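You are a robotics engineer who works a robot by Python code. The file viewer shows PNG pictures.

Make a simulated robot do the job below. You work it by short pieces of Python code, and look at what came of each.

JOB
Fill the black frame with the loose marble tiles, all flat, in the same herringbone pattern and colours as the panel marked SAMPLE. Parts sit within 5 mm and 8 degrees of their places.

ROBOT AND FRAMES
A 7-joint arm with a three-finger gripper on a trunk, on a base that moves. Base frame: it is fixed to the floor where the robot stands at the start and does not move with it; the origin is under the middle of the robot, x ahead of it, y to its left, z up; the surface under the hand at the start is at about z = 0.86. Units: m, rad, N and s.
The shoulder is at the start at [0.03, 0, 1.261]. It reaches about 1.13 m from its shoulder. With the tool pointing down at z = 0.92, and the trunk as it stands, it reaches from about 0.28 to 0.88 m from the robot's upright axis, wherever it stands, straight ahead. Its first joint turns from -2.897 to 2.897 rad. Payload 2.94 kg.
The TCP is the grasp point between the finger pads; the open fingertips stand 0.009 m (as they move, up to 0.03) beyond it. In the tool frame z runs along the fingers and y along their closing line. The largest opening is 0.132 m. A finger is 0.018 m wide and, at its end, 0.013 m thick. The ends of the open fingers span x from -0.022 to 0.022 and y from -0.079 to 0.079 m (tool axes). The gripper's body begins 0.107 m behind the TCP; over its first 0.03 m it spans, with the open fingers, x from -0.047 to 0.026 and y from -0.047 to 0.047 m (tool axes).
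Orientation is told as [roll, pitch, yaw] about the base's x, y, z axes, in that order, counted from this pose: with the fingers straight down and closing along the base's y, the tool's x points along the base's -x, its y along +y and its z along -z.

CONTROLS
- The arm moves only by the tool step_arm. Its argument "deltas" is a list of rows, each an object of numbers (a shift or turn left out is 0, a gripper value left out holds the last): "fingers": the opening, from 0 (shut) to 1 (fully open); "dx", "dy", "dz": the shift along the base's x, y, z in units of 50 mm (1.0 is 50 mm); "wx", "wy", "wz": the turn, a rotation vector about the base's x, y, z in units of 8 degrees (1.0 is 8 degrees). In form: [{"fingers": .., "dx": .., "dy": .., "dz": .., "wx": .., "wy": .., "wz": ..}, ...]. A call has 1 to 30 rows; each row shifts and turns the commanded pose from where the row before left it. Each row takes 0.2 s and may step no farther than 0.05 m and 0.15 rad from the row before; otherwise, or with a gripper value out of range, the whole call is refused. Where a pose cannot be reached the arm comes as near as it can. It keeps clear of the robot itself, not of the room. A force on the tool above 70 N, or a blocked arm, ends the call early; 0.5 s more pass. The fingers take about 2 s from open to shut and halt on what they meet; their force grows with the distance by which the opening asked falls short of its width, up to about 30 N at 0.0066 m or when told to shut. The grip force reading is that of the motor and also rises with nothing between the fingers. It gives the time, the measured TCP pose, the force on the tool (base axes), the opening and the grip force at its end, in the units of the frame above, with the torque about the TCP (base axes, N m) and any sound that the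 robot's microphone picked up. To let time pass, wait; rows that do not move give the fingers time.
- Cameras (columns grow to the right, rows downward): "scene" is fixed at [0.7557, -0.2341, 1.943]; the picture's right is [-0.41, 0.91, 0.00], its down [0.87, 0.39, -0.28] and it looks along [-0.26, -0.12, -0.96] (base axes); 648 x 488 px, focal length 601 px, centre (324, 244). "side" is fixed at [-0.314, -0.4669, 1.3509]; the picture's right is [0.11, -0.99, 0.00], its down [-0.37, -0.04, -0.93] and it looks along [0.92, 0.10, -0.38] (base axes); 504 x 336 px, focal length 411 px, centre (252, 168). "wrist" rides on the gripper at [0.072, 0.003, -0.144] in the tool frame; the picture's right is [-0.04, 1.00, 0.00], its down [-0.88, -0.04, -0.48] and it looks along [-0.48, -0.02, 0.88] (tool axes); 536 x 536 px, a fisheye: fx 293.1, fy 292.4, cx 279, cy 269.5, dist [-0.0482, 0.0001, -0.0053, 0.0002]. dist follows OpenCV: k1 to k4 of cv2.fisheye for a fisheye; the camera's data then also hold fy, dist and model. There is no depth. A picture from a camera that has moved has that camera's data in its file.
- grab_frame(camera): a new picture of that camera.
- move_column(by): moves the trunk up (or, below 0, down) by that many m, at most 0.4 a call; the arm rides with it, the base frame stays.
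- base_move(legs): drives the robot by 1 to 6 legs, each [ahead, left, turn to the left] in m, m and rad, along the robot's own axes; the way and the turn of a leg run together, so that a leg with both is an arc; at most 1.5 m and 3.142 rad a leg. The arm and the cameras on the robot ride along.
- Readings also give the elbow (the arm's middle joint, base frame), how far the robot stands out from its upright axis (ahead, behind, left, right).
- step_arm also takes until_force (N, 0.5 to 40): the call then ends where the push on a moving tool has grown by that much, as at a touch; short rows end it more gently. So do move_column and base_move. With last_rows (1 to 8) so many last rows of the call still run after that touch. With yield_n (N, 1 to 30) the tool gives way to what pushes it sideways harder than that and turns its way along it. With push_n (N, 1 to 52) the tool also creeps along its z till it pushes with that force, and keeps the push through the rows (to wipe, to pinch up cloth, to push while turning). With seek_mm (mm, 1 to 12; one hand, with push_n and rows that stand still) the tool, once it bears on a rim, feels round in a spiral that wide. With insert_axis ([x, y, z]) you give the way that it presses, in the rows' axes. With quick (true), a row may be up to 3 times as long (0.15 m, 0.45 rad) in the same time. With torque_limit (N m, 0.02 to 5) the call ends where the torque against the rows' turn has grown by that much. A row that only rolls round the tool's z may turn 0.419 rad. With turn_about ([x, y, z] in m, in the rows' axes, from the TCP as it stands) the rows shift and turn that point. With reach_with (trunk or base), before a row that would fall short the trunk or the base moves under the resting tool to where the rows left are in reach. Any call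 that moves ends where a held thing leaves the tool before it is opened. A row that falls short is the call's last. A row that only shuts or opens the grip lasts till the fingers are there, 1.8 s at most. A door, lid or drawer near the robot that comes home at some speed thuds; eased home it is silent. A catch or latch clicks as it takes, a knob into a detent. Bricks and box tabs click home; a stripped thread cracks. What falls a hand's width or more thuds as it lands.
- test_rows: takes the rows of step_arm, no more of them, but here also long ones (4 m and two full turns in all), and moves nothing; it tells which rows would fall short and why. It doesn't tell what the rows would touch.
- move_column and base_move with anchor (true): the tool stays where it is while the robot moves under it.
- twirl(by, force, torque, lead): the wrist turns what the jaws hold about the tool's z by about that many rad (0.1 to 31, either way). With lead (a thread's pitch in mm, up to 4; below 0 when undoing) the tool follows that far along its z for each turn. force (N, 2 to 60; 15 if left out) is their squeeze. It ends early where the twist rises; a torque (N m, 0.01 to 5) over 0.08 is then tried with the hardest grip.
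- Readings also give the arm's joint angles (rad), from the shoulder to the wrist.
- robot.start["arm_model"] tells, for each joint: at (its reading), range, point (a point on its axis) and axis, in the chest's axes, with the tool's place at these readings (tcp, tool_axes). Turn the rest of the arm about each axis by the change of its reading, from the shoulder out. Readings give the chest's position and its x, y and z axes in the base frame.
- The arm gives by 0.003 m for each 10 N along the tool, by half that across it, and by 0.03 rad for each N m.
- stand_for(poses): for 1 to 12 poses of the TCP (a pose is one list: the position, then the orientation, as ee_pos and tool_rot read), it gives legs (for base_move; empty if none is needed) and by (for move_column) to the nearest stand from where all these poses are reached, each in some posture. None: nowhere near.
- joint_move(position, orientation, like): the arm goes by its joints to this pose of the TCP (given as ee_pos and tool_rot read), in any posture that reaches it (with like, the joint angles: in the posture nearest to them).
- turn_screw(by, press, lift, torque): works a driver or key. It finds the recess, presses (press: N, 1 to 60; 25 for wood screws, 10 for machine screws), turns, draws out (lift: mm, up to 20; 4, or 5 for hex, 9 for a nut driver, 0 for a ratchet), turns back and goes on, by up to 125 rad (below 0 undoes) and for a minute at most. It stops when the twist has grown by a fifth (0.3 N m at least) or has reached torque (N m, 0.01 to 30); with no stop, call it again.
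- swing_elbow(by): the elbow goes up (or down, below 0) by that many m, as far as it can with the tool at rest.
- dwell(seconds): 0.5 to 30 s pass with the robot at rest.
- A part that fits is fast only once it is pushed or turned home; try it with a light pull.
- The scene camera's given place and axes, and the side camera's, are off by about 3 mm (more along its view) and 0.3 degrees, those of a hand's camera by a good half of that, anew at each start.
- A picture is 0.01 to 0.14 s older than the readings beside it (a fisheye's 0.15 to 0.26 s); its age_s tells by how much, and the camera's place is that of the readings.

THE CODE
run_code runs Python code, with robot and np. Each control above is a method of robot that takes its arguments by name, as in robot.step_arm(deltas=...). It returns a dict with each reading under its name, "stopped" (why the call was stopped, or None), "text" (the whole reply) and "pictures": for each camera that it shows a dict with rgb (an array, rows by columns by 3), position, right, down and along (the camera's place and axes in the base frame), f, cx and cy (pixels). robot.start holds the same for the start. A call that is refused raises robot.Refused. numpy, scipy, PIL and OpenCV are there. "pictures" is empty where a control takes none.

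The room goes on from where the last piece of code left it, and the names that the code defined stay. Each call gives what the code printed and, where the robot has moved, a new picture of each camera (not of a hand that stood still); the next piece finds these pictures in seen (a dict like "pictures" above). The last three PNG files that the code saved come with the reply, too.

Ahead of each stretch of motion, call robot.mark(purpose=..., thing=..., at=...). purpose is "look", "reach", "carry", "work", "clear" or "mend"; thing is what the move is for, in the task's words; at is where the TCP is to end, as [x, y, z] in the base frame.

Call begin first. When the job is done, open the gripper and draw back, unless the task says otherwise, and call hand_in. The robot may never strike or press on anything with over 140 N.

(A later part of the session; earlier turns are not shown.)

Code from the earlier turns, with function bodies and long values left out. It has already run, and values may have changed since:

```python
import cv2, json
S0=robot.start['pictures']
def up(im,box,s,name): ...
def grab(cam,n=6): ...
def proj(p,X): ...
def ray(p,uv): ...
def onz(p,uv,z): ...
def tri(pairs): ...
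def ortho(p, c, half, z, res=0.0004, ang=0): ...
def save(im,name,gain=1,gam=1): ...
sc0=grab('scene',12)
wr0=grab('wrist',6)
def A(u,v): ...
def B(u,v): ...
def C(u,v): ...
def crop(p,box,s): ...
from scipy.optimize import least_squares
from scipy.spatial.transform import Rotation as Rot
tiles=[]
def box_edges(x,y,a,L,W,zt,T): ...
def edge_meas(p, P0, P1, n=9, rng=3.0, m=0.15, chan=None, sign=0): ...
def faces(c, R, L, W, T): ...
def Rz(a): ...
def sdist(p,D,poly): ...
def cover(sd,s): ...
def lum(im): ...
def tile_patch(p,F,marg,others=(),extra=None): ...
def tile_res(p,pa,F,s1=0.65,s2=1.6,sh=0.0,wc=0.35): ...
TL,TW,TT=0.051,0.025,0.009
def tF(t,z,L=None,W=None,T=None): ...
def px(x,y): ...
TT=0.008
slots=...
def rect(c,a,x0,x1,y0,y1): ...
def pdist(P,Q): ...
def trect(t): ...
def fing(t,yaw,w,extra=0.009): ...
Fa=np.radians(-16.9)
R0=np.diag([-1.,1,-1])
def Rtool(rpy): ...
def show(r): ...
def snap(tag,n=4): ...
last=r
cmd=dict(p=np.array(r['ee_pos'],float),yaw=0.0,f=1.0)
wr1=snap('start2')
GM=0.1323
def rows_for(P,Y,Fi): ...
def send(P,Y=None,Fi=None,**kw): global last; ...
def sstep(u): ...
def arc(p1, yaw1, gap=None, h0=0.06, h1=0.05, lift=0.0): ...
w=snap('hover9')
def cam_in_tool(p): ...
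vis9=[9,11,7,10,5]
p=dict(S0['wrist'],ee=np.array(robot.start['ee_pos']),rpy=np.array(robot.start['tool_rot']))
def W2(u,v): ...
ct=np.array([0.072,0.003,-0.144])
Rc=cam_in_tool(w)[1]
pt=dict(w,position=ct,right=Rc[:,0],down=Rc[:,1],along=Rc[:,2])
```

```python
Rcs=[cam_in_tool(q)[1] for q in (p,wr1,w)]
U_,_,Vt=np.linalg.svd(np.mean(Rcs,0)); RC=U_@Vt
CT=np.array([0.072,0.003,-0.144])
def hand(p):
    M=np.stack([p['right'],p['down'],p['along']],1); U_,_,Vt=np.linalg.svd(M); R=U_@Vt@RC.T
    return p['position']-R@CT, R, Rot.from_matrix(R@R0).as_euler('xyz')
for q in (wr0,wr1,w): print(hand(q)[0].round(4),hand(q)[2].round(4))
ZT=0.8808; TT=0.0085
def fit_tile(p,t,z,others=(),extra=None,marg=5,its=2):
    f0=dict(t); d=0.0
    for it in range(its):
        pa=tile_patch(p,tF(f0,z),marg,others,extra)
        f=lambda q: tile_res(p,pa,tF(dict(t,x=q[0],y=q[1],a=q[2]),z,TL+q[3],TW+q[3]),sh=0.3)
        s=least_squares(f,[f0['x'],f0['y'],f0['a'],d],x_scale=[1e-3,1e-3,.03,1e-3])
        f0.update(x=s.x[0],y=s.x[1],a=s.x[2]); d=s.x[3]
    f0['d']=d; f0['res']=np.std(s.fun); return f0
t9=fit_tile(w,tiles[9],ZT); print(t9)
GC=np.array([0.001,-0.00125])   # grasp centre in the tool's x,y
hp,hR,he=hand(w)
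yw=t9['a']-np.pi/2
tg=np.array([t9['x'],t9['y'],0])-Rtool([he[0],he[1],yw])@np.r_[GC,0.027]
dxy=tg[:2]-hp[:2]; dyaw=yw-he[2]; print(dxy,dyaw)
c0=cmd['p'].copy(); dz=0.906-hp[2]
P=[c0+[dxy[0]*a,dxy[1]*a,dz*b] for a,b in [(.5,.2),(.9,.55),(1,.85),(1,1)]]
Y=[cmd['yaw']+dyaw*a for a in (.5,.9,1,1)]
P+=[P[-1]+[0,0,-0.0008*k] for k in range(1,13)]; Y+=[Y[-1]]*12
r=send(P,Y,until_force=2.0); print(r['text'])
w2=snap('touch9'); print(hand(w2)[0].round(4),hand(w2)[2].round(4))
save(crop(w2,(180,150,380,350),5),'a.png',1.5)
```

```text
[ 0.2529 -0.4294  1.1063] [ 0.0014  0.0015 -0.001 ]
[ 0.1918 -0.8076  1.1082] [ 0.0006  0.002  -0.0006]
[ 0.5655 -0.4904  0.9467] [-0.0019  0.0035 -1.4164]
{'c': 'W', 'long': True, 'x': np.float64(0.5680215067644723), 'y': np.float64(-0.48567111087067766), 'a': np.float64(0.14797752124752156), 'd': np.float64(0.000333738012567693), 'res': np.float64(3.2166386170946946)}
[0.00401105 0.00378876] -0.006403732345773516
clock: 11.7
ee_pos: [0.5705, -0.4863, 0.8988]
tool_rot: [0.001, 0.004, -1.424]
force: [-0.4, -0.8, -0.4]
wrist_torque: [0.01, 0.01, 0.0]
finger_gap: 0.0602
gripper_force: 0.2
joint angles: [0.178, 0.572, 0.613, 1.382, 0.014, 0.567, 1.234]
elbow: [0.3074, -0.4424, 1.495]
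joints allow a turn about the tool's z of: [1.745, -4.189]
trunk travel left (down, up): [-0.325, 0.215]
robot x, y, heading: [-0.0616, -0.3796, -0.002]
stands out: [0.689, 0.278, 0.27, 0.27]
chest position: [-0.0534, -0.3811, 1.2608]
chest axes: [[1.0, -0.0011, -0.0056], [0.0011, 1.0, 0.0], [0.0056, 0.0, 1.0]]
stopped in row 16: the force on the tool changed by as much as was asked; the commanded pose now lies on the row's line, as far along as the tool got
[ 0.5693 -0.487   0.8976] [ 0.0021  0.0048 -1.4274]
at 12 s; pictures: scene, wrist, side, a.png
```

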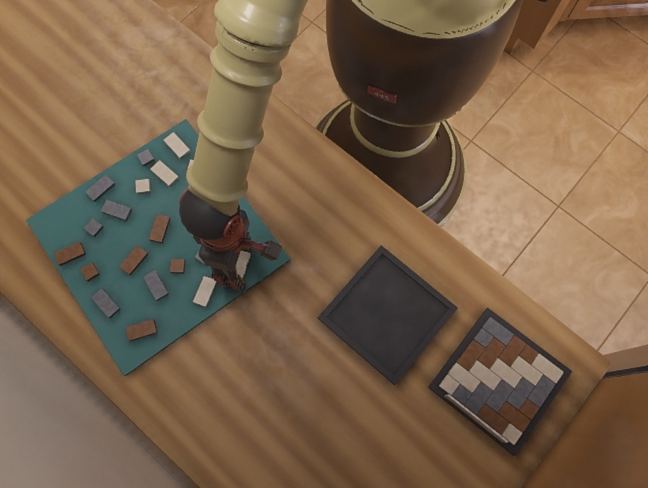

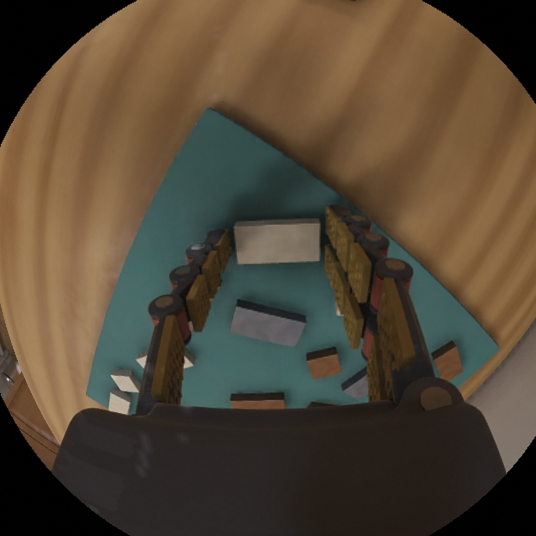

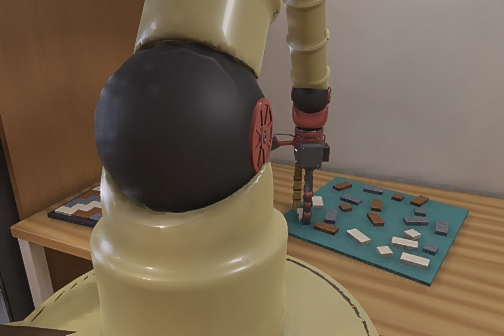

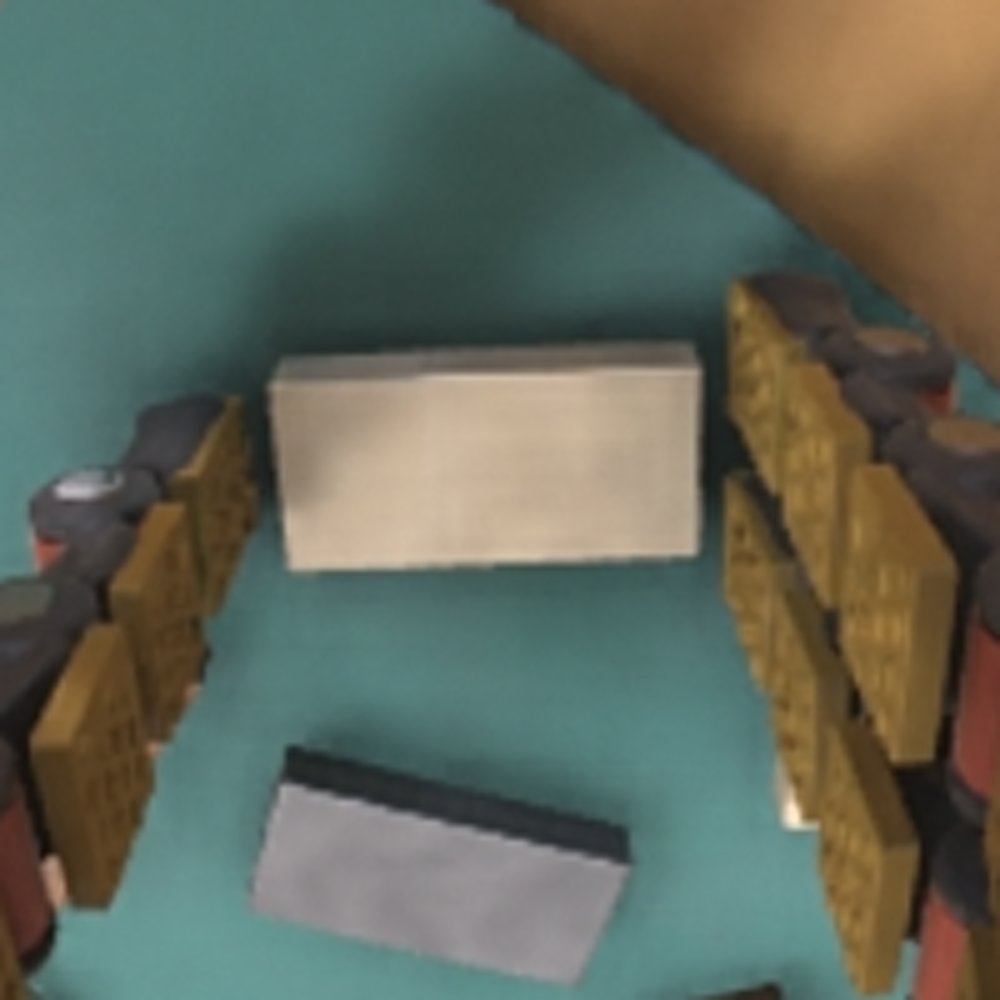

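```python
def toolcam(p): return dict(p,position=CT,right=RC[:,0],down=RC[:,1],along=RC[:,2])
def moved(p,q):
    # camera with the hand shifted by q[:3] and turned by q[3:] about the TCP
    hp,hR,_=hand(p); dR=Rot.from_rotvec(q[3:]).as_matrix()
    return dict(p,position=hp+q[:3]+dR@(p['position']-hp),right=dR@p['right'],down=dR@p['down'],along=dR@p['along'])
def with_rays(p,pa): return dict(pa,D=ray(p,pa['uv']))
# joint fit over the two pictures: the camera shift of each and the tile thickness, tiles from the scene map
zs=0.8808
def scene_map(z):
    out=[]
    for t in tiles:
        X=onz(sc0,proj(sc0,[t['x'],t['y'],0.876]),z); out.append(dict(t,x=X[0],y=X[1]))
    return out
TM=scene_map(zs)
for p,ids in ((w,[9,11,7,10,5]),(w2,[9,11,7])):
    for i in ids:
        f0=dict(TM[i]); f0['x']+=0.001; f0['y']+=0.002
        t=fit_tile(p,f0,zs,marg=4)
        pa=tile_patch(p,tF(t,zs),4)
        f=lambda q: tile_res(p,pa,tF(dict(t,x=q[0],y=q[1],a=q[2]),q[3],T=q[4]),sh=0.3)
        s=least_squares(f,[t['x'],t['y'],t['a'],zs,TT],x_scale=[1e-3,1e-3,.03,1e-3,1e-3])
        hp,hR,_=hand(p)
        print(p['tag'],i,np.round([(t['x']-TM[i]['x'])*1e3,(t['y']-TM[i]['y'])*1e3,(t['a']-TM[i]['a'])*57.3,t['d']*1e3,t['res']],2),'free z,T',np.round(s.x[3:]*1e3,2),'tool',np.round(hR.T@(np.r_[s.x[:2],s.x[3]]-hp)*1e3,2))
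```

```text
hover9 9 [ 0.83  2.98 -0.21  0.33  3.21] free z,T [882.91   9.94] tool [ 4.66  3.36 63.76]
hover9 11 [ 0.42  2.58 -0.23 -0.06  2.45] free z,T [880.44   9.3 ] tool [-60.85  -7.78  66.02]
hover9 7 [ 1.08  2.22 -1.28  0.1   3.  ] free z,T [881.61   8.34] tool [-105.48   35.98   64.61]
hover9 10 [ 0.3   2.19 -0.62 -0.    3.38] free z,T [880.44   8.42] tool [-162.5   -23.9    65.69]
hover9 5 [0.88 1.69 0.13 0.01 3.03] free z,T [881.21   8.94] tool [-187.53   46.28   64.7 ]
touch9 9 [ 1.96  3.02 -0.21 -2.91  7.89] free z,T [878.57  10.27] tool [ 1.66 -1.09 19.09]
touch9 11 [ 0.18  4.83 -0.28 -0.68  2.61] free z,T [878.3    9.35] tool [-63.31 -11.78  19.01]
touch9 7 [ 0.09  4.76 -1.04 -0.05  3.13] free z,T [880.42   8.5 ] tool [-106.2    32.26   16.78]
at 12 s; pictures: none, as the robot has not moved
```

```python
def grip_mask(p,gap=None):
    g=(p['gap'] if gap is None else gap)/2; pt=toolcam(p); m=np.zeros((536,536),np.uint8); yc=-0.00125
    for sgn,xs in ((-1,(-0.010,0.012)),(1,(-0.023,0.025))):
        for (z0,y0a,y0b),(z1,y1a,y1b) in [((0.028,g,g+0.014),(0.005,g,g+0.018)),((0.005,g,g+0.018),(-0.058,g,g+0.021)),((-0.05,g-0.002,g+0.021),(-0.11,0.021,0.046))]:
            pts=np.array([[x,yc+sgn*y,z] for x in xs for z,ys in ((z0,(y0a,y0b)),(z1,(y1a,y1b))) for y in ys])
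            cv2.fillConvexPoly(m,cv2.convexHull(np.round(proj(pt,pts)).astype(np.int32)),1)
    m[398:]=1; cv2.circle(m,(435,400),34,1,-1)
    vv,uu=np.mgrid[:536,:536]; m[np.hypot(uu-279,vv-269.5)>278]=1
    return cv2.dilate(m,np.ones((5,5)))
def line_obs(p,lines,mask=None,rng=3.0,step=0.008):
    obs=[]
    for li,(P0,P1,chan,sign) in enumerate(lines):
        n=max(3,int(np.linalg.norm(P1-P0)/step))
        for tt,uv,nn,gm in edge_meas(p,P0,P1,n=n,rng=rng,m=min(0.15,0.005/np.linalg.norm(P1-P0)),chan=chan,sign=sign):
            if mask is not None and mask[int(round(uv[1])),int(round(uv[0]))]: continue
            obs.append((li,uv,gm))
    return obs
def line_res(p,lines,obs):
    li=np.array([o[0] for o in obs]); D=ray(p,np.array([o[1] for o in obs]))
    N=np.array([np.cross(l[0]-p['position'],l[1]-p['position']) for l in lines]); N/=np.linalg.norm(N,axis=1,keepdims=True)
    return (D*N[li]).sum(1)*p['f']
CH=np.array([1.,-1,0]); LU=np.array([.299,.587,.114])
def rect_lines(q,z,chan,sign=0):
    E,_=box_edges(q[0],q[1],q[2],q[3],q[4],z,0); return [(a,b,chan,sign) for a,b,_ in E]
ZM=zs-TT
Cm=onz(sc0,[B(685,57),B(1100,618),B(440,1080),B(46,460)],ZM)
e=Cm[1]-Cm[0]; qm=np.array([*Cm.mean(0)[:2],np.arctan2(e[1],e[0]),np.linalg.norm(e),np.linalg.norm(Cm[2]-Cm[1])]); print(qm)
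for it in range(2):
    ob=line_obs(sc0,rect_lines(qm,ZM,CH)); s=least_squares(lambda q: line_res(sc0,rect_lines(q,ZM,CH),ob),qm,x_scale=1e-3,loss='soft_l1',f_scale=0.3); qm=s.x
print(qm,np.std(s.fun))
def tile_obs(p,TMap,ids,mask):
    out=[]
    for i in ids:
        t=TMap[i]; F=tF(t,zs); uv=proj(p,np.vstack([f[0] for f in F]))
        if uv.min()<8 or uv.max()>527: continue
        m=np.zeros((536,536),np.uint8); cv2.fillConvexPoly(m,cv2.convexHull(np.round(uv).astype(np.int32)),1)
        if (m*mask).sum()>0.08*m.sum(): continue
        f=fit_tile(p,t,zs,[tF(TMap[j],zs) for j in ids if j!=i],mask,marg=4)
        out.append((i,proj(p,[f['x'],f['y'],zs]),f))
    return out
def mat_pose(p,ids,verbose=True):
    mask=grip_mask(p); q=np.zeros(6); L=rect_lines(qm,ZM,CH)
    pri=lambda q: np.r_[q[:3]/0.005,q[3:]/0.004]*0.3
    for rng in (8,3):
        ob=line_obs(moved(p,q),L,mask,rng); ob=[o for o in ob if o[2]>3]
        s=least_squares(lambda q: np.r_[line_res(moved(p,q),L,ob),pri(q)],q,x_scale=1e-3,loss='soft_l1',f_scale=0.3); q=s.x
    to=tile_obs(moved(p,q),TM,ids,mask)
    def f(q):
        c=moved(p,q)
        return np.r_[0.4*line_res(c,L,ob),np.ravel([proj(c,[TM[i]['x'],TM[i]['y'],zs])-uv for i,uv,_ in to]),pri(q)]
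    s2=least_squares(f,q,x_scale=1e-3,loss='soft_l1',f_scale=0.3)
    if verbose: print(p['tag'],'edges',np.round(q*1e3,2),len(ob),np.std(s.fun).round(2),'all',np.round(s2.x*1e3,2),[i for i,_,_ in to],np.round(s2.fun[len(ob):-6],1))
    return moved(p,s2.x),ob,to
rem=set(range(21))
for p in (w,w2):
    c,ob,to=mat_pose(p,list(rem)); print(hand(c)[0].round(4),hand(c)[2].round(4))
vis=w2['rgb'].copy()*1.4; mk=grip_mask(w2); vis[mk>0]=vis[mk>0]*0.7+[50,0,50]
vis=cv2.resize(vis,None,fx=2,fy=2)
for o_ in ob: cv2.circle(vis,(int(o_[1][0]*2+.5),int(o_[1][1]*2+.5)),2,(255,255,0),-1)
save(vis,'a.png')
```

```text
[ 0.58582731 -0.65175696  1.05390091  0.35586374  0.35290897]
[ 0.58627417 -0.6522329   1.05671258  0.35796169  0.35674229] 0.05544704402964224
hover9 edges [ 0.55 -3.4  -0.66 -0.32  4.89  3.8 ] 96 0.09 all [-0.16 -3.08 -1.68 -4.11  1.17  4.27] [7, 9, 10, 11] [-1.4  0.  -0.7  0.2 -0.7 -0.1 -0.5  0.1]
[ 0.5653 -0.4934  0.945 ] [-3.7000e-03 -4.0000e-04 -1.4121e+00]
touch9 edges [-0.   -3.9   1.35 -0.96  0.8   6.22] 88 0.1 all [-0.44 -3.83  0.69 -2.03 -2.4   6.47] [7, 9, 11] [-1.   0.1 -0.6  0.1 -0.3  0.2]
[ 0.5689 -0.4908  0.8983] [ 0.0042  0.0025 -1.4209]
at 12 s; pictures: a.png
```

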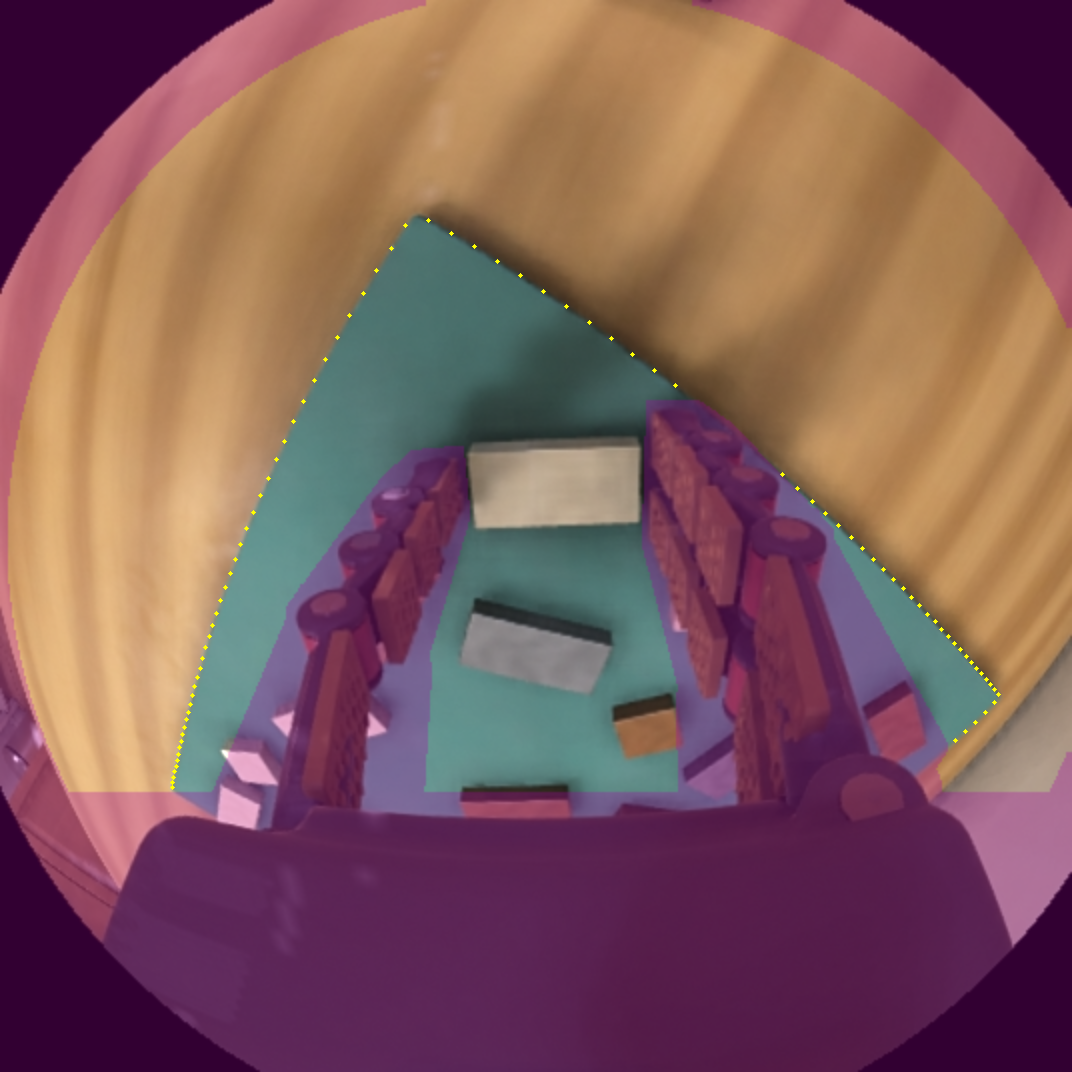

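```python
def sil_lines(p,q,z,th,chan):
    E,_=box_edges(q[0],q[1],q[2],q[3],q[4],z,0); out=[]
    for a,b,n in E:
        d=np.array([0,0,-th if (p['position']-a)@n>0 else 0]); out.append((a+d,b+d,chan,0))
    return out
MT=0.005
for it in range(2):
    ob=line_obs(sc0,sil_lines(sc0,qm,ZM,MT,CH)); s=least_squares(lambda q: line_res(sc0,sil_lines(sc0,q,ZM,MT,CH),ob),qm,x_scale=1e-3,loss='soft_l1',f_scale=0.3); qm=s.x
print(qm,np.std(s.fun))
def mat_pose(p,ids,verbose=True):
    mask=grip_mask(p); q=np.zeros(6); L=sil_lines(moved(p,np.array([0,-0.003,0,0,0,0])),qm,ZM,MT,CH)
    pri=lambda q: np.r_[q[:3]/0.005,(q[3:]-ROFF)/0.002]*0.3
    for rng in (8,3):
        ob=line_obs(moved(p,q),L,mask,rng); ob=[o for o in ob if o[2]>3]
        s=least_squares(lambda q: np.r_[0.3*line_res(moved(p,q),L,ob),pri(q)],q,x_scale=1e-3,loss='soft_l1',f_scale=0.3); q=s.x
    to=tile_obs(moved(p,q),TM,ids,mask)
    def f(q):
        c=moved(p,q)
        return np.r_[0.3*line_res(c,L,ob),np.ravel([proj(c,[TM[i]['x'],TM[i]['y'],zs])-uv for i,uv,_ in to]),pri(q)]
    s2=least_squares(f,q,x_scale=1e-3,loss='soft_l1',f_scale=0.3)
    if verbose: print(p['tag'],'edges',np.round(q*1e3,1),len(ob),'all',np.round(s2.x*1e3,1),[i for i,_,_ in to],np.round(s2.fun[len(ob):-6],1))
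    return moved(p,s2.x),ob,to
ROFF=np.zeros(3)
for p in (w,w2):
    c,ob,to=mat_pose(p,list(rem)); print(hand(c)[0].round(4),hand(c)[2].round(4))
# thickness from the dark tiles
for i in (11,7):
    t=[f for j,_,f in to if j==i][0]; pa=tile_patch(c,tF(t,zs),4,extra=grip_mask(w2))
    s=least_squares(lambda q: tile_res(c,pa,tF(dict(t,x=q[0],y=q[1],a=q[2]),zs,q[4],q[5],T=q[3]),sh=0.3),[t['x'],t['y'],t['a'],TT,TL,TW],x_scale=1e-3); print(s.x[3:]*1e3)
```

```text
[ 0.58596483 -0.6527784   1.05672739  0.3567029   0.3567447 ] 0.05438054784969271
hover9 edges [-0.4 -4.3 -1.2 -0.3  1.4  3.3] 96 all [-0.7 -3.9 -2.3 -2.7  0.1  3.2] [7, 9, 10, 11] [-0.6 -0.1  0.  -0.5 -0.1  0.1  0.2 -0.1]
[ 0.5648 -0.4943  0.9443] [-2.4000e-03  8.0000e-04 -1.4132e+00]
touch9 edges [-0.5 -4.7  1.3  0.1  0.   5.8] 88 all [-0.8 -4.6  0.2 -0.8 -1.9  5.5] [7, 9, 11] [-0.2  0.1  0.1 -0.6  0.3 -0. ]
[ 0.5686 -0.4915  0.8979] [ 0.0039  0.0038 -1.4218]
[ 9.22458988 50.35891736 24.78466619]
[  8.62522502 142.39929944  25.18590488]
at 12 s; pictures: none, as the robot has not moved
```

```python
TT=0.009; ZM=zs-TT
cmd['p']=np.array(last['ee_pos'],float)
c0=cmd['p'].copy()
r=send([c0+[0,0,0.005]]*3,None,[cmd['f'],0.0485/GM,0.0485/GM]); show(r)
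w3=snap('grip9')
c,ob,to=mat_pose(w3,[i for i in rem if i!=9]); print(hand(c)[0].round(4),hand(c)[2].round(4))
save(crop(w3,(180,150,380,350),5),'a.png',1.5)
```

```text
{'clock': 12.9, 'ee_pos': [0.5694, -0.4862, 0.9029], 'tool_rot': [0.0, 0.002, -1.425], 'force': [0.7, 0.0, -0.6], 'wrist_torque': [0.02, 0.0, 0.0], 'finger_gap': 0.0513, 'gripper_force': 8.6, 'stopped': None}
grip9 edges [ 1.  -6.1 -0.   0.1 -0.1  6.3] 94 all [ 0.8 -6.  -1.  -0.5 -1.6  6.3] [11] [ 0.1 -0.4]
[ 0.5685 -0.4919  0.9029] [ 2.6000e-03 -5.0000e-04 -1.4212e+00]
at 13 s; pictures: scene, wrist, side, a.png
```

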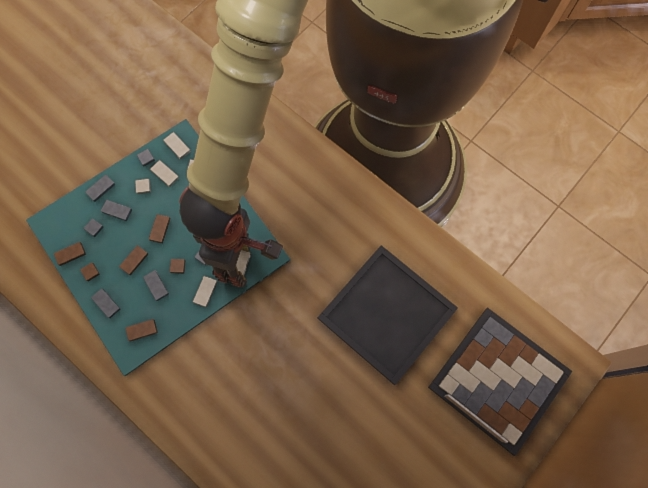

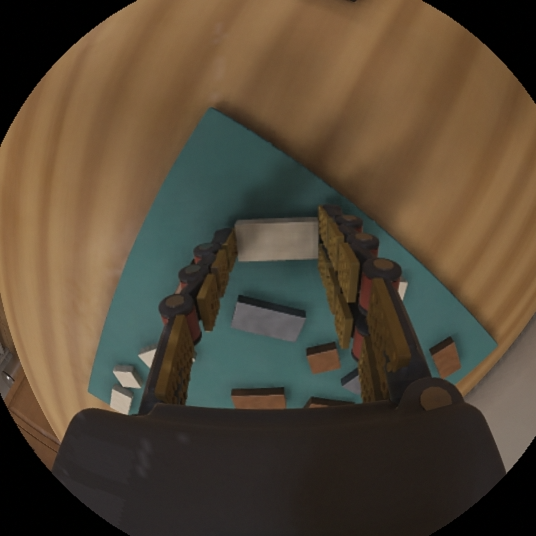

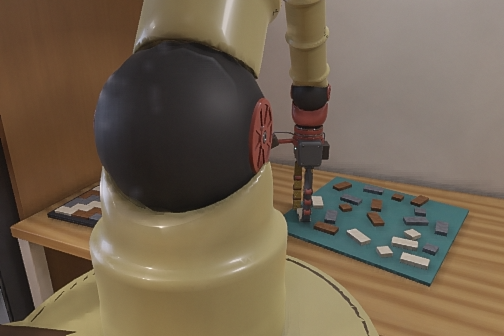

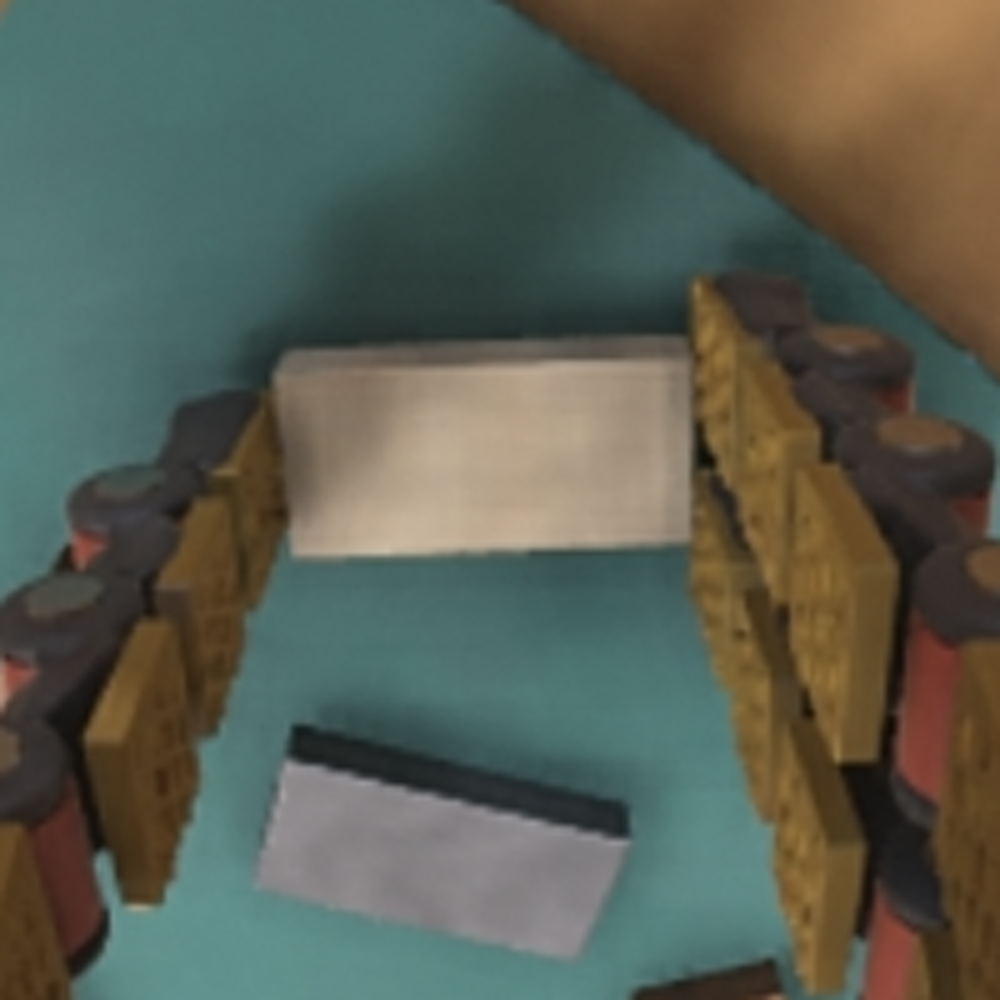

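```python
ZR=0.877; FH=0.0105
qf=np.array([0.5378,-0.2085,Fa,0.179,0.179])
for it in range(2):
    ob=line_obs(sc0,sil_lines(sc0,qf,ZR,FH,CH)); s=least_squares(lambda q: line_res(sc0,sil_lines(sc0,q,ZR,FH,CH),ob),qf,x_scale=1e-3,loss='soft_l1',f_scale=0.3); qf=s.x
print(qf,np.degrees(qf[2]),np.std(s.fun))
def slot_uv(s,pitch=0.026): return np.array([(2.5-s[2])*pitch,(2.5-s[3])*pitch])
def F2W(uv): return qf[:2]+Rz(qf[2])[:2,:2]@uv
OFF=np.array([0.0008,0.0045])
xy=F2W(slot_uv(slots[0])+[0.002,-0.002])+OFF
tg=np.r_[xy,0.903+0.022]-Rtool([0,0,qf[2]])@np.r_[GC,0]
P,Y,Fi=arc(tg,qf[2]-0.005,h0=0.05,h1=0.045,lift=0.012)
print(np.round(P,3),np.round(Y,2))
robot.mark(purpose='carry',thing='white marble tile',at=[float(tg[0]),float(tg[1]),0.903])
r=send(P,Y,Fi); show(r); print(cmd)
w4=snap('hoverF0')
save(crop(w4,(100,100,400,400),4),'a.png',2.0,0.85)
```

```text
[ 0.53790639 -0.2073707  -0.29271727  0.17851454  0.17935426] -16.77146390846369 0.0837637107206793
[[ 0.57  -0.486  0.918]
 [ 0.566 -0.466  0.935]
 [ 0.557 -0.427  0.946]
 [ 0.548 -0.383  0.952]
 [ 0.539 -0.34   0.955]
 [ 0.529 -0.296  0.956]
 [ 0.52  -0.253  0.955]
 [ 0.51  -0.209  0.952]
 [ 0.501 -0.169  0.945]
 [ 0.496 -0.144  0.936]
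 [ 0.494 -0.136  0.925]] [-1.43 -1.39 -1.25 -1.11 -0.97 -0.82 -0.68 -0.54 -0.4  -0.31 -0.3 ]
{'clock': 15.6, 'ee_pos': [0.4929, -0.1356, 0.9258], 'tool_rot': [0.0, -0.001, -0.303], 'force': [-0.6, -0.2, 0.3], 'wrist_torque': [0.01, -0.01, -0.01], 'finger_gap': 0.0513, 'gripper_force': 8.8, 'stopped': None}
{'p': array([ 0.4941321 , -0.13591029,  0.925     ]), 'yaw': -0.29771726558208833, 'f': 0.36659108087679515}
at 16 s; pictures: scene, wrist, side, a.png
```

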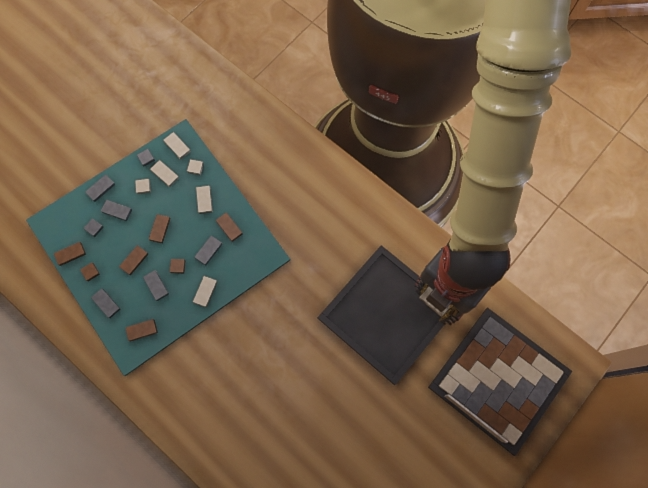

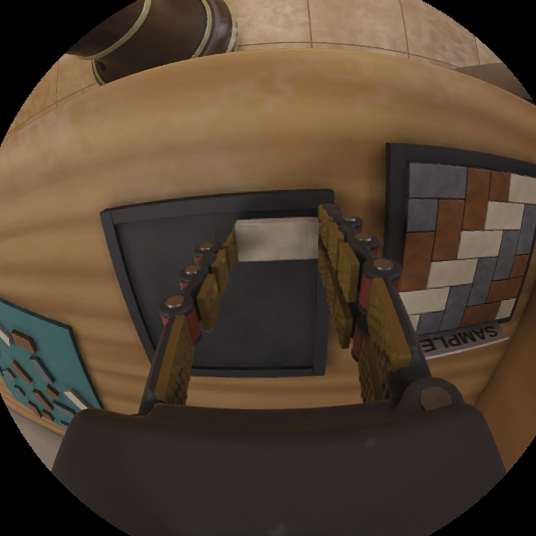

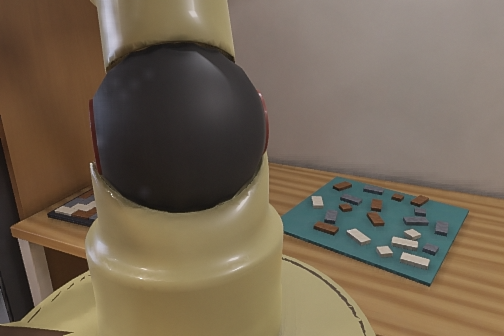

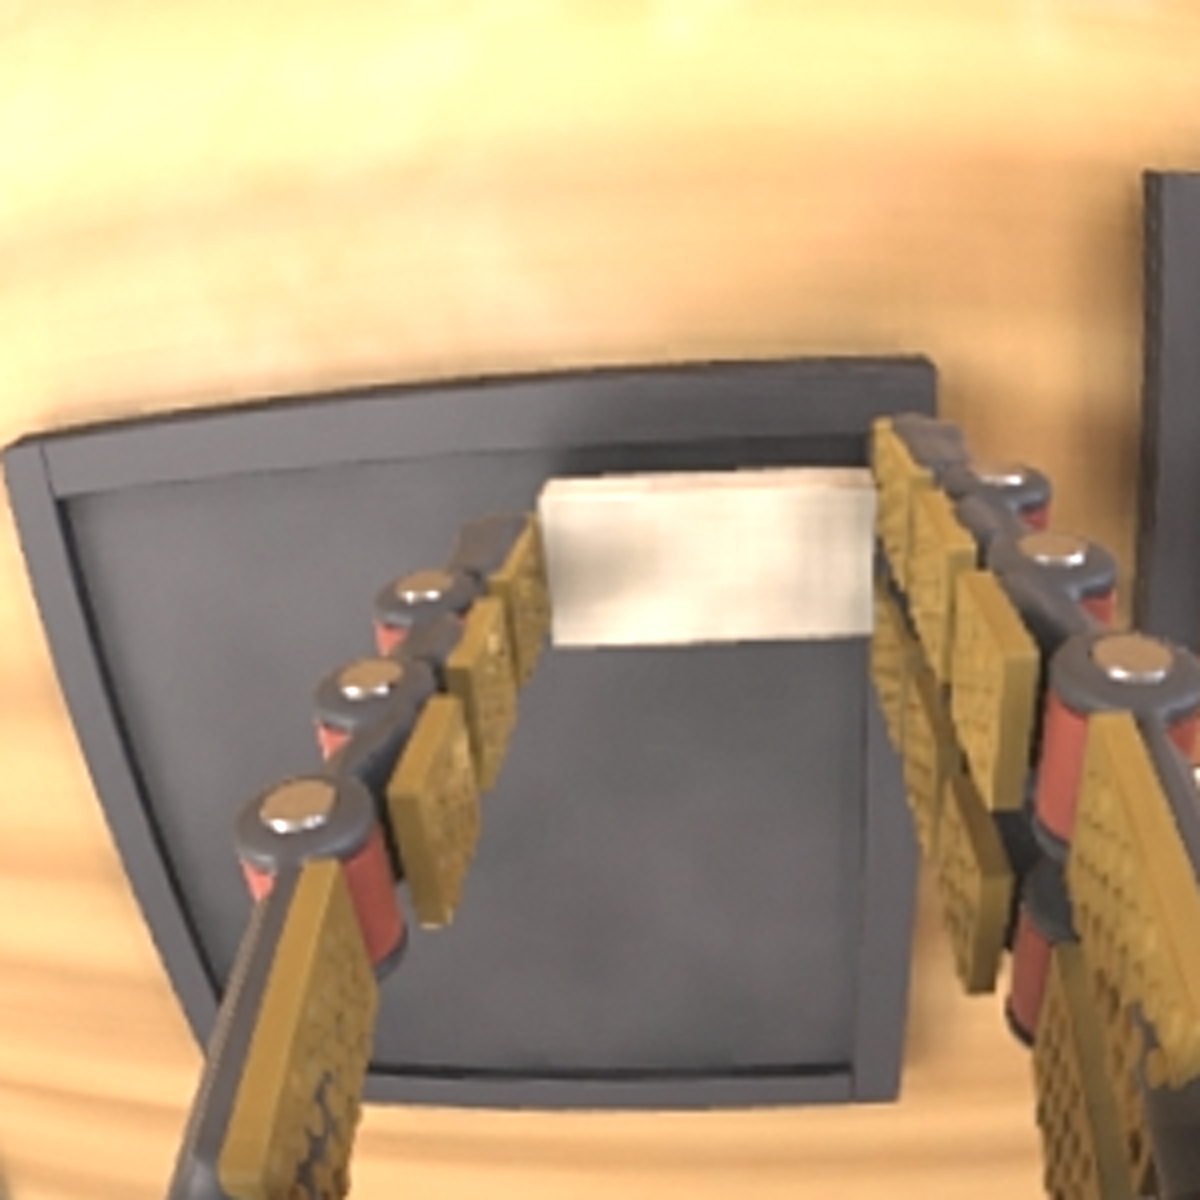

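```python
w4=snap('hoverF0',12)
def held_mask(p,kind):
    pt=toolcam(p); L,W=(TL if kind=='H' else TW),(TL if kind=='V' else TW)
    pts=np.array([[0.0015+sx*(W/2+0.002),-0.00125+sy*L/2,z] for sx in(-1,1) for sy in(-1,1) for z in(0.021,0.033)])
    m=np.zeros((536,536),np.uint8); cv2.fillConvexPoly(m,cv2.convexHull(np.round(proj(pt,pts)).astype(np.int32)),1)
    return cv2.dilate(m,np.ones((7,7)))
qf[3:]=0.179
mask=grip_mask(w4)|held_mask(w4,'H')
ROFF=np.array([-0.001,-0.001,0.005])
pri=lambda q: np.r_[q[:3]/0.005,(q[3:]-ROFF)/0.002]*0.3
q=np.array([0,-0.004,0,0,0,0.004])
for rng in (8,3,2):
    L=sil_lines(moved(w4,q),qf,ZR,FH,LU)
    ob=line_obs(moved(w4,q),L,mask,rng,step=0.004); ob=[o for o in ob if o[2]>3]
    s=least_squares(lambda q: np.r_[0.3*line_res(moved(w4,q),L,ob),pri(q)],q,x_scale=1e-3,loss='soft_l1',f_scale=0.3); q=s.x
c4=moved(w4,q); print(q*1e3,len(ob),np.std(line_res(c4,L,ob)),hand(c4)[0],hand(c4)[2])
o,X=ortho(c4,qf[:2],0.11,ZR,0.0002,ang=qf[2]); save(o,'a.png',3.2,1)
Yl=lum(o); g=-(np.arange(1100)-549.5)*0.2
import matplotlib; matplotlib.use('Agg'); import matplotlib.pyplot as plt
fig,ax=plt.subplots(4,1,figsize=(12,12))
ax[0].plot(g,Yl[:,330:450].mean(1)); ax[0].set_xlim(60,100); ax[0].set_title('far')
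ax[1].plot(g,Yl[:,600:800].mean(1)); ax[1].plot(g,Yl[:,220:380].mean(1)); ax[1].set_xlim(-100,-60); ax[1].set_title('near')
ax[2].plot(g,Yl[200:350].mean(0)); ax[2].set_xlim(60,100); ax[2].set_title('left')
ax[3].plot(g,Yl[600:850].mean(0)); ax[3].set_xlim(-100,-60); ax[3].set_title('right')
for a in ax: a.grid(); a.set_ylim(0,110); a.minorticks_on()
plt.tight_layout(); plt.savefig('b.png'); plt.close()
save(crop(w4,(375,130,536,360),5),'c.png',2.0,0.85)
```

```text
[-0.15894642 -5.16721758  0.20440232 -1.10010913 -1.71057614  4.66291647] 115 0.14706008466281265 [ 0.49273753 -0.1399271   0.92389573] [ 4.22163661e-05 -4.71204134e-04 -2.96237856e-01]
Traceback (most recent call last):
  File "code20", line 19, in <module>
    import matplotlib; matplotlib.use('Agg'); import matplotlib.pyplot as plt
    ^^^^^^^^^^^^^^^^^
ModuleNotFoundError: No module named 'matplotlib'
at 16 s; pictures: a.png
```

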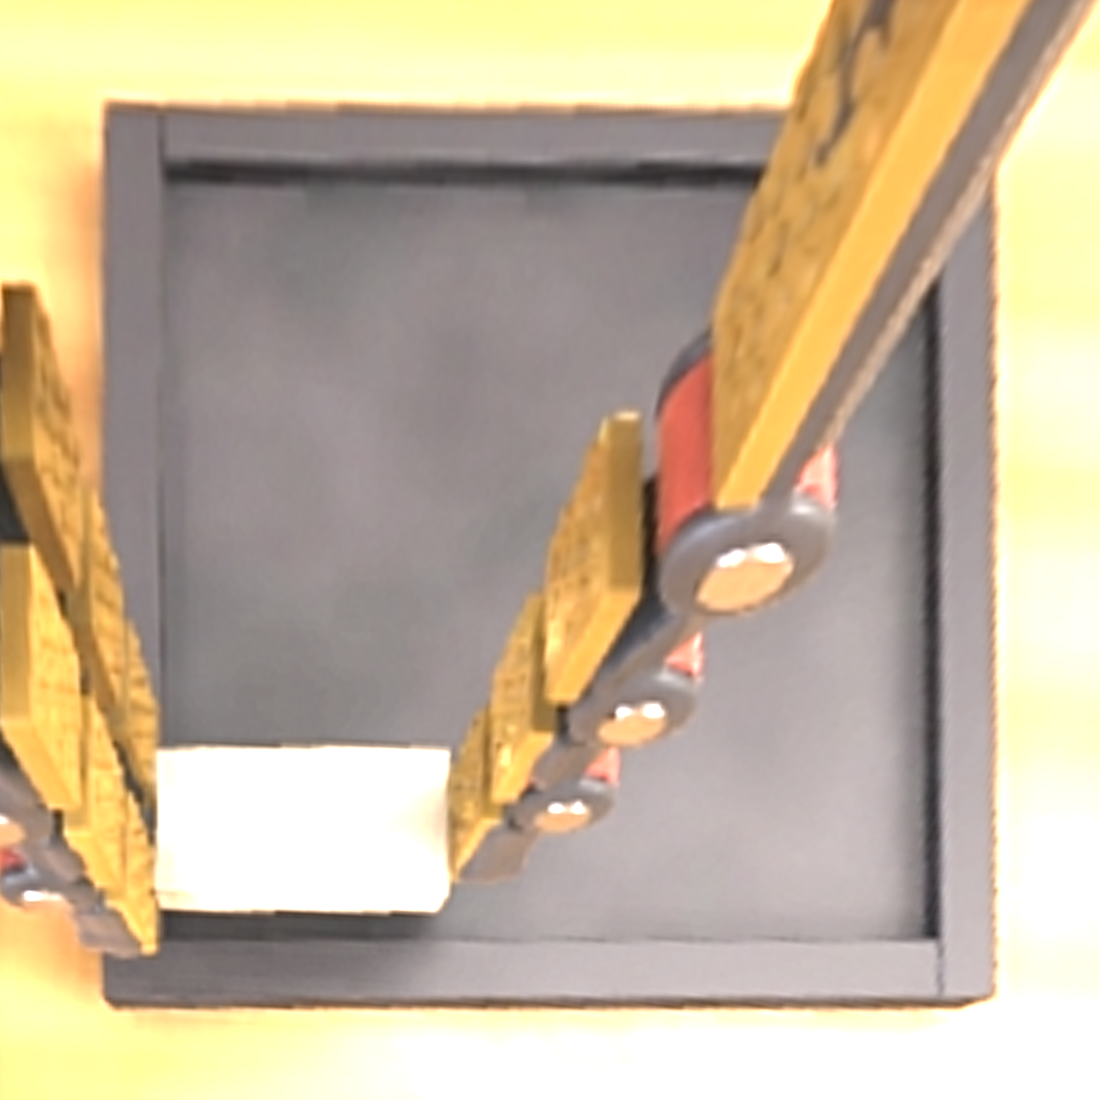

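```python
def prof(name,pr,lo,hi):
    k=(g>=lo)&(g<=hi); print(name,' '.join(f'{a:.1f}:{b:.0f}' for a,b in zip(g[k][::2],pr[k][::2])))
prof('far',Yl[:,200:740].mean(1),71,81)
prof('near',Yl[:,200:400].mean(1),-81,-75)
prof('near2',Yl[:,600:850].mean(1),-81,-75)
prof('nearout',Yl[:,600:850].mean(1),-94,-86)
prof('left',Yl[220:500].mean(0),75,81)
prof('right',Yl[600:850].mean(0),-81,-72)
# sample
qs=np.array([0.566,0.014,np.radians(-14.6),0.179,0.179])
o2,X=ortho(c4,qs[:2],0.11,ZR+0.005,0.0002,ang=qs[2]); save(o2,'a.png',1.5,0.8)
save(crop(w4,(375,130,536,360),5),'c.png',2.0,0.85)
```

```text
far 80.9:44 80.5:44 80.1:45 79.7:45 79.3:45 78.9:44 78.5:42 78.1:39 77.7:35 77.3:31 76.9:27 76.5:23 76.1:21 75.7:20 75.3:19 74.9:19 74.5:20 74.1:21 73.7:23 73.3:25 72.9:28 72.5:32 72.1:34 71.7:36 71.3:37
near -75.1:26 -75.5:26 -75.9:25 -76.3:25 -76.7:24 -77.1:24 -77.5:25 -77.9:27 -78.3:31 -78.7:34 -79.1:36 -79.5:36 -79.9:36 -80.3:36 -80.7:36
near2 -75.1:55 -75.5:55 -75.9:55 -76.3:55 -76.7:54 -77.1:53 -77.5:52 -77.9:52 -78.3:55 -78.7:58 -79.1:61 -79.5:62 -79.9:62 -80.3:61 -80.7:61
nearout -86.1:62 -86.5:62 -86.9:62 -87.3:62 -87.7:63 -88.1:63 -88.5:63 -88.9:60 -89.3:53 -89.7:45 -90.1:38 -90.5:34 -90.9:34 -91.3:40 -91.7:56 -92.1:75 -92.5:90 -92.9:96 -93.3:97 -93.7:97
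left 80.9:41 80.5:42 80.1:42 79.7:42 79.3:42 78.9:41 78.5:40 78.1:39 77.7:39 77.3:39 76.9:39 76.5:39 76.1:39 75.7:39 75.3:39
right -72.1:44 -72.5:43 -72.9:42 -73.3:42 -73.7:41 -74.1:39 -74.5:35 -74.9:31 -75.3:26 -75.7:22 -76.1:19 -76.5:18 -76.9:20 -77.3:24 -77.7:31 -78.1:39 -78.5:47 -78.9:53 -79.3:56 -79.7:57 -80.1:57 -80.5:57 -80.9:56
at 16 s; pictures: a.png, c.png
```

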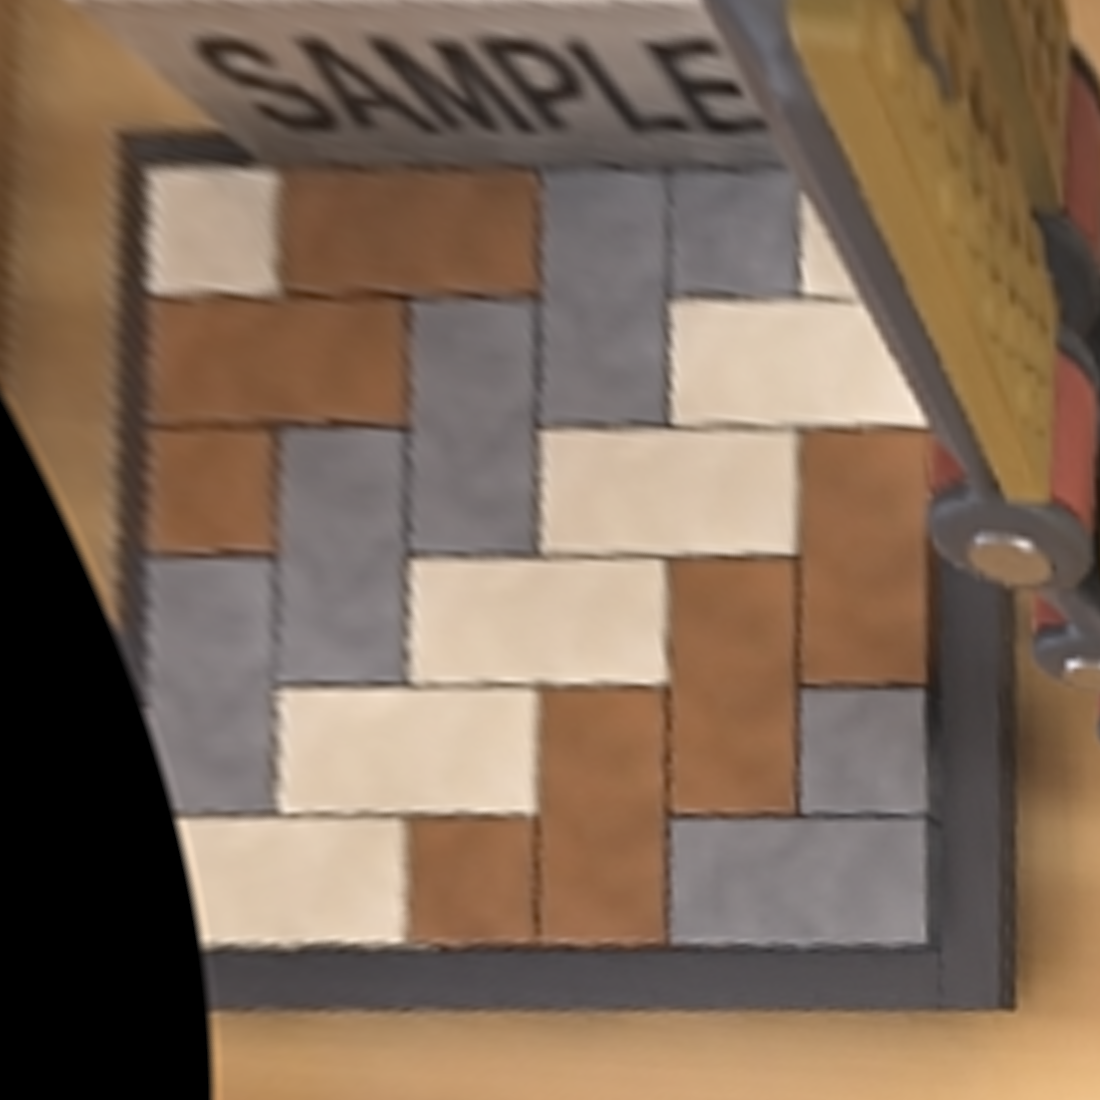

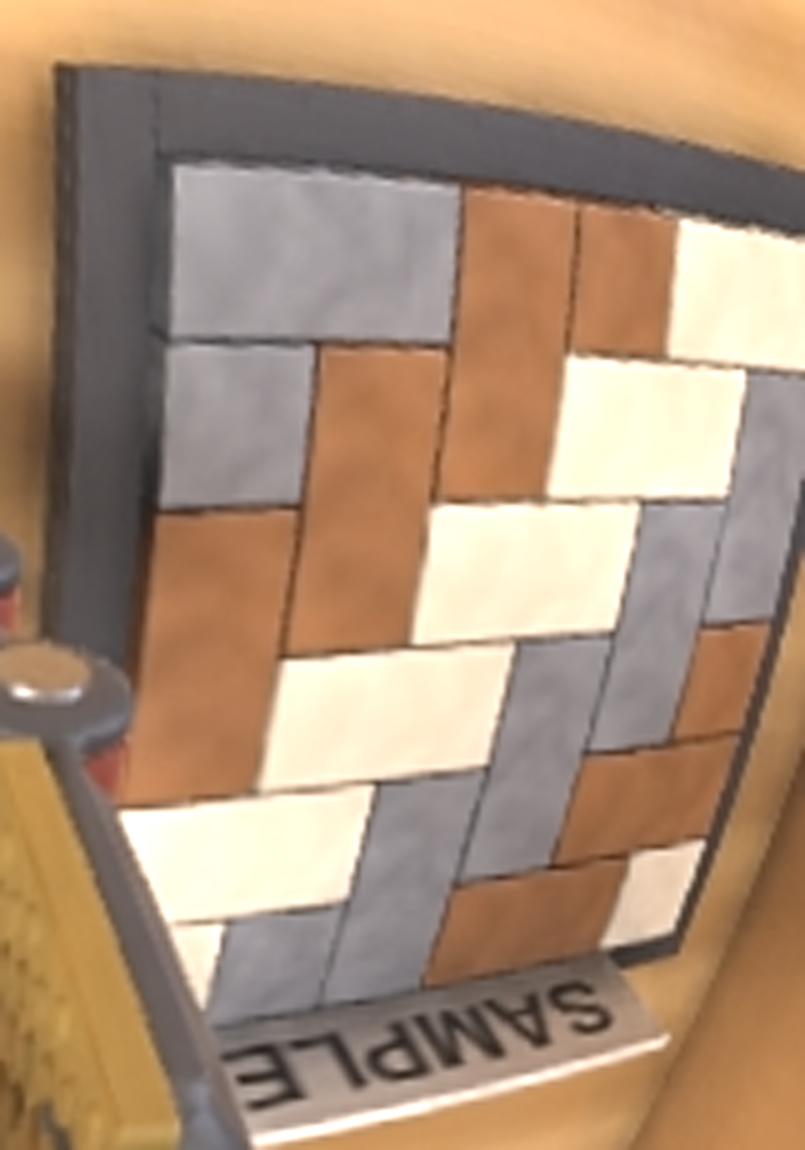

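```python
TL,TW=0.0511,0.0251
ZP=ZR+0.0045; INN=0.0781
def held_lines(q,kind,zt):
    # tool frame; q = x, y, yaw, growth
    Lx=(TL if kind=='V' else TW)/2+q[3]/2; Ly=(TL if kind=='H' else TW)/2+q[3]/2
    R=Rz(q[2]); c=np.array([q[0],q[1],zt]); f=lambda x,y,z=0: c+R@np.array([x,y,z])
    return [(f(-Lx,-Ly),f(-Lx,Ly),None,0),(f(Lx,-Ly),f(Lx,Ly),None,0),(f(-Lx,-Ly),f(Lx,-Ly),None,0),(f(-Lx,Ly),f(Lx,Ly),None,0),(f(Lx,-Ly,TT),f(Lx,Ly,TT),None,0)]
def held_fit(p,kind,zt,q0=None,verbose=True):
    pt=toolcam(p); q=np.array([0.001,-0.00125,0,0]) if q0 is None else np.array(q0,float)
    for rng in (2.5,1.75):
        L=held_lines(q,kind,zt)
        ob=[]
        for li,l in enumerate(L[:4]):
            ob+=[(li,uv,gm) for tt,uv,nn,gm in edge_meas(pt,l[0],l[1],n=16,rng=rng,m=0.12) if gm>2]
        s=least_squares(lambda q: np.r_[line_res(pt,held_lines(q,kind,zt),ob),q[3]/0.0005*0.5],q,x_scale=[1e-3,1e-3,.03,1e-3],loss='soft_l1',f_scale=0.2); q=s.x
    li=np.array([o[0] for o in ob]); rr=s.fun[:-1]
    if verbose: print('held',np.round(q*[1e3,1e3,57.3,1e3],2),[(int((li==k).sum()),round(float(np.median(rr[li==k])),2),round(float(np.std(rr[li==k])),2)) for k in range(4) if (li==k).any()])
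    return q,ob
def draw_held(p,q,kind,zt,s=8,box=(215,185,345,290)):
    im=crop(p,box,s)*1.6
    for l in held_lines(q,kind,zt):
        uv=(proj(toolcam(p),np.linspace(l[0],l[1],12))-box[:2]+.5)*s-.5
        for a in uv: cv2.circle(im,(int(round(a[0])),int(round(a[1]))),2,(255,0,0),-1)
    return im
q3,_=held_fit(w3,'H',0.0221); q4,_=held_fit(w4,'H',0.0221)
save(draw_held(w4,q4,'H',0.0221),'a.png')
def tile_in_frame(c,q,zt):
    hp,hR,_=hand(c); X=hp+hR@np.array([q[0],q[1],zt]); ax=hR@Rz(q[2])@np.array([-1.,0,0])
    uv=Rz(qf[2])[:2,:2].T@(X[:2]-qf[:2])
    return uv,np.arctan2(ax[1],ax[0])-qf[2],X[2]-ZP
print(tile_in_frame(c4,q4,0.0221),slot_uv(slots[0]))
```

```text
held [ 1.94 -1.35  0.31 -0.31] [(16, 0.25, 0.16), (16, -0.19, 0.22), (16, 0.2, 0.21), (16, -0.21, 0.23)]
held [ 1.93 -1.27 -0.14 -0.36] [(16, 0.25, 0.21), (16, -0.49, 0.64), (16, 0.21, 0.18), (16, -0.29, 0.26)]
(array([-0.06463167,  0.05027699]), np.float64(-0.0010014622449791566), np.float64(0.02029477014037573)) [-0.065  0.052]
at 16 s; pictures: a.png
```

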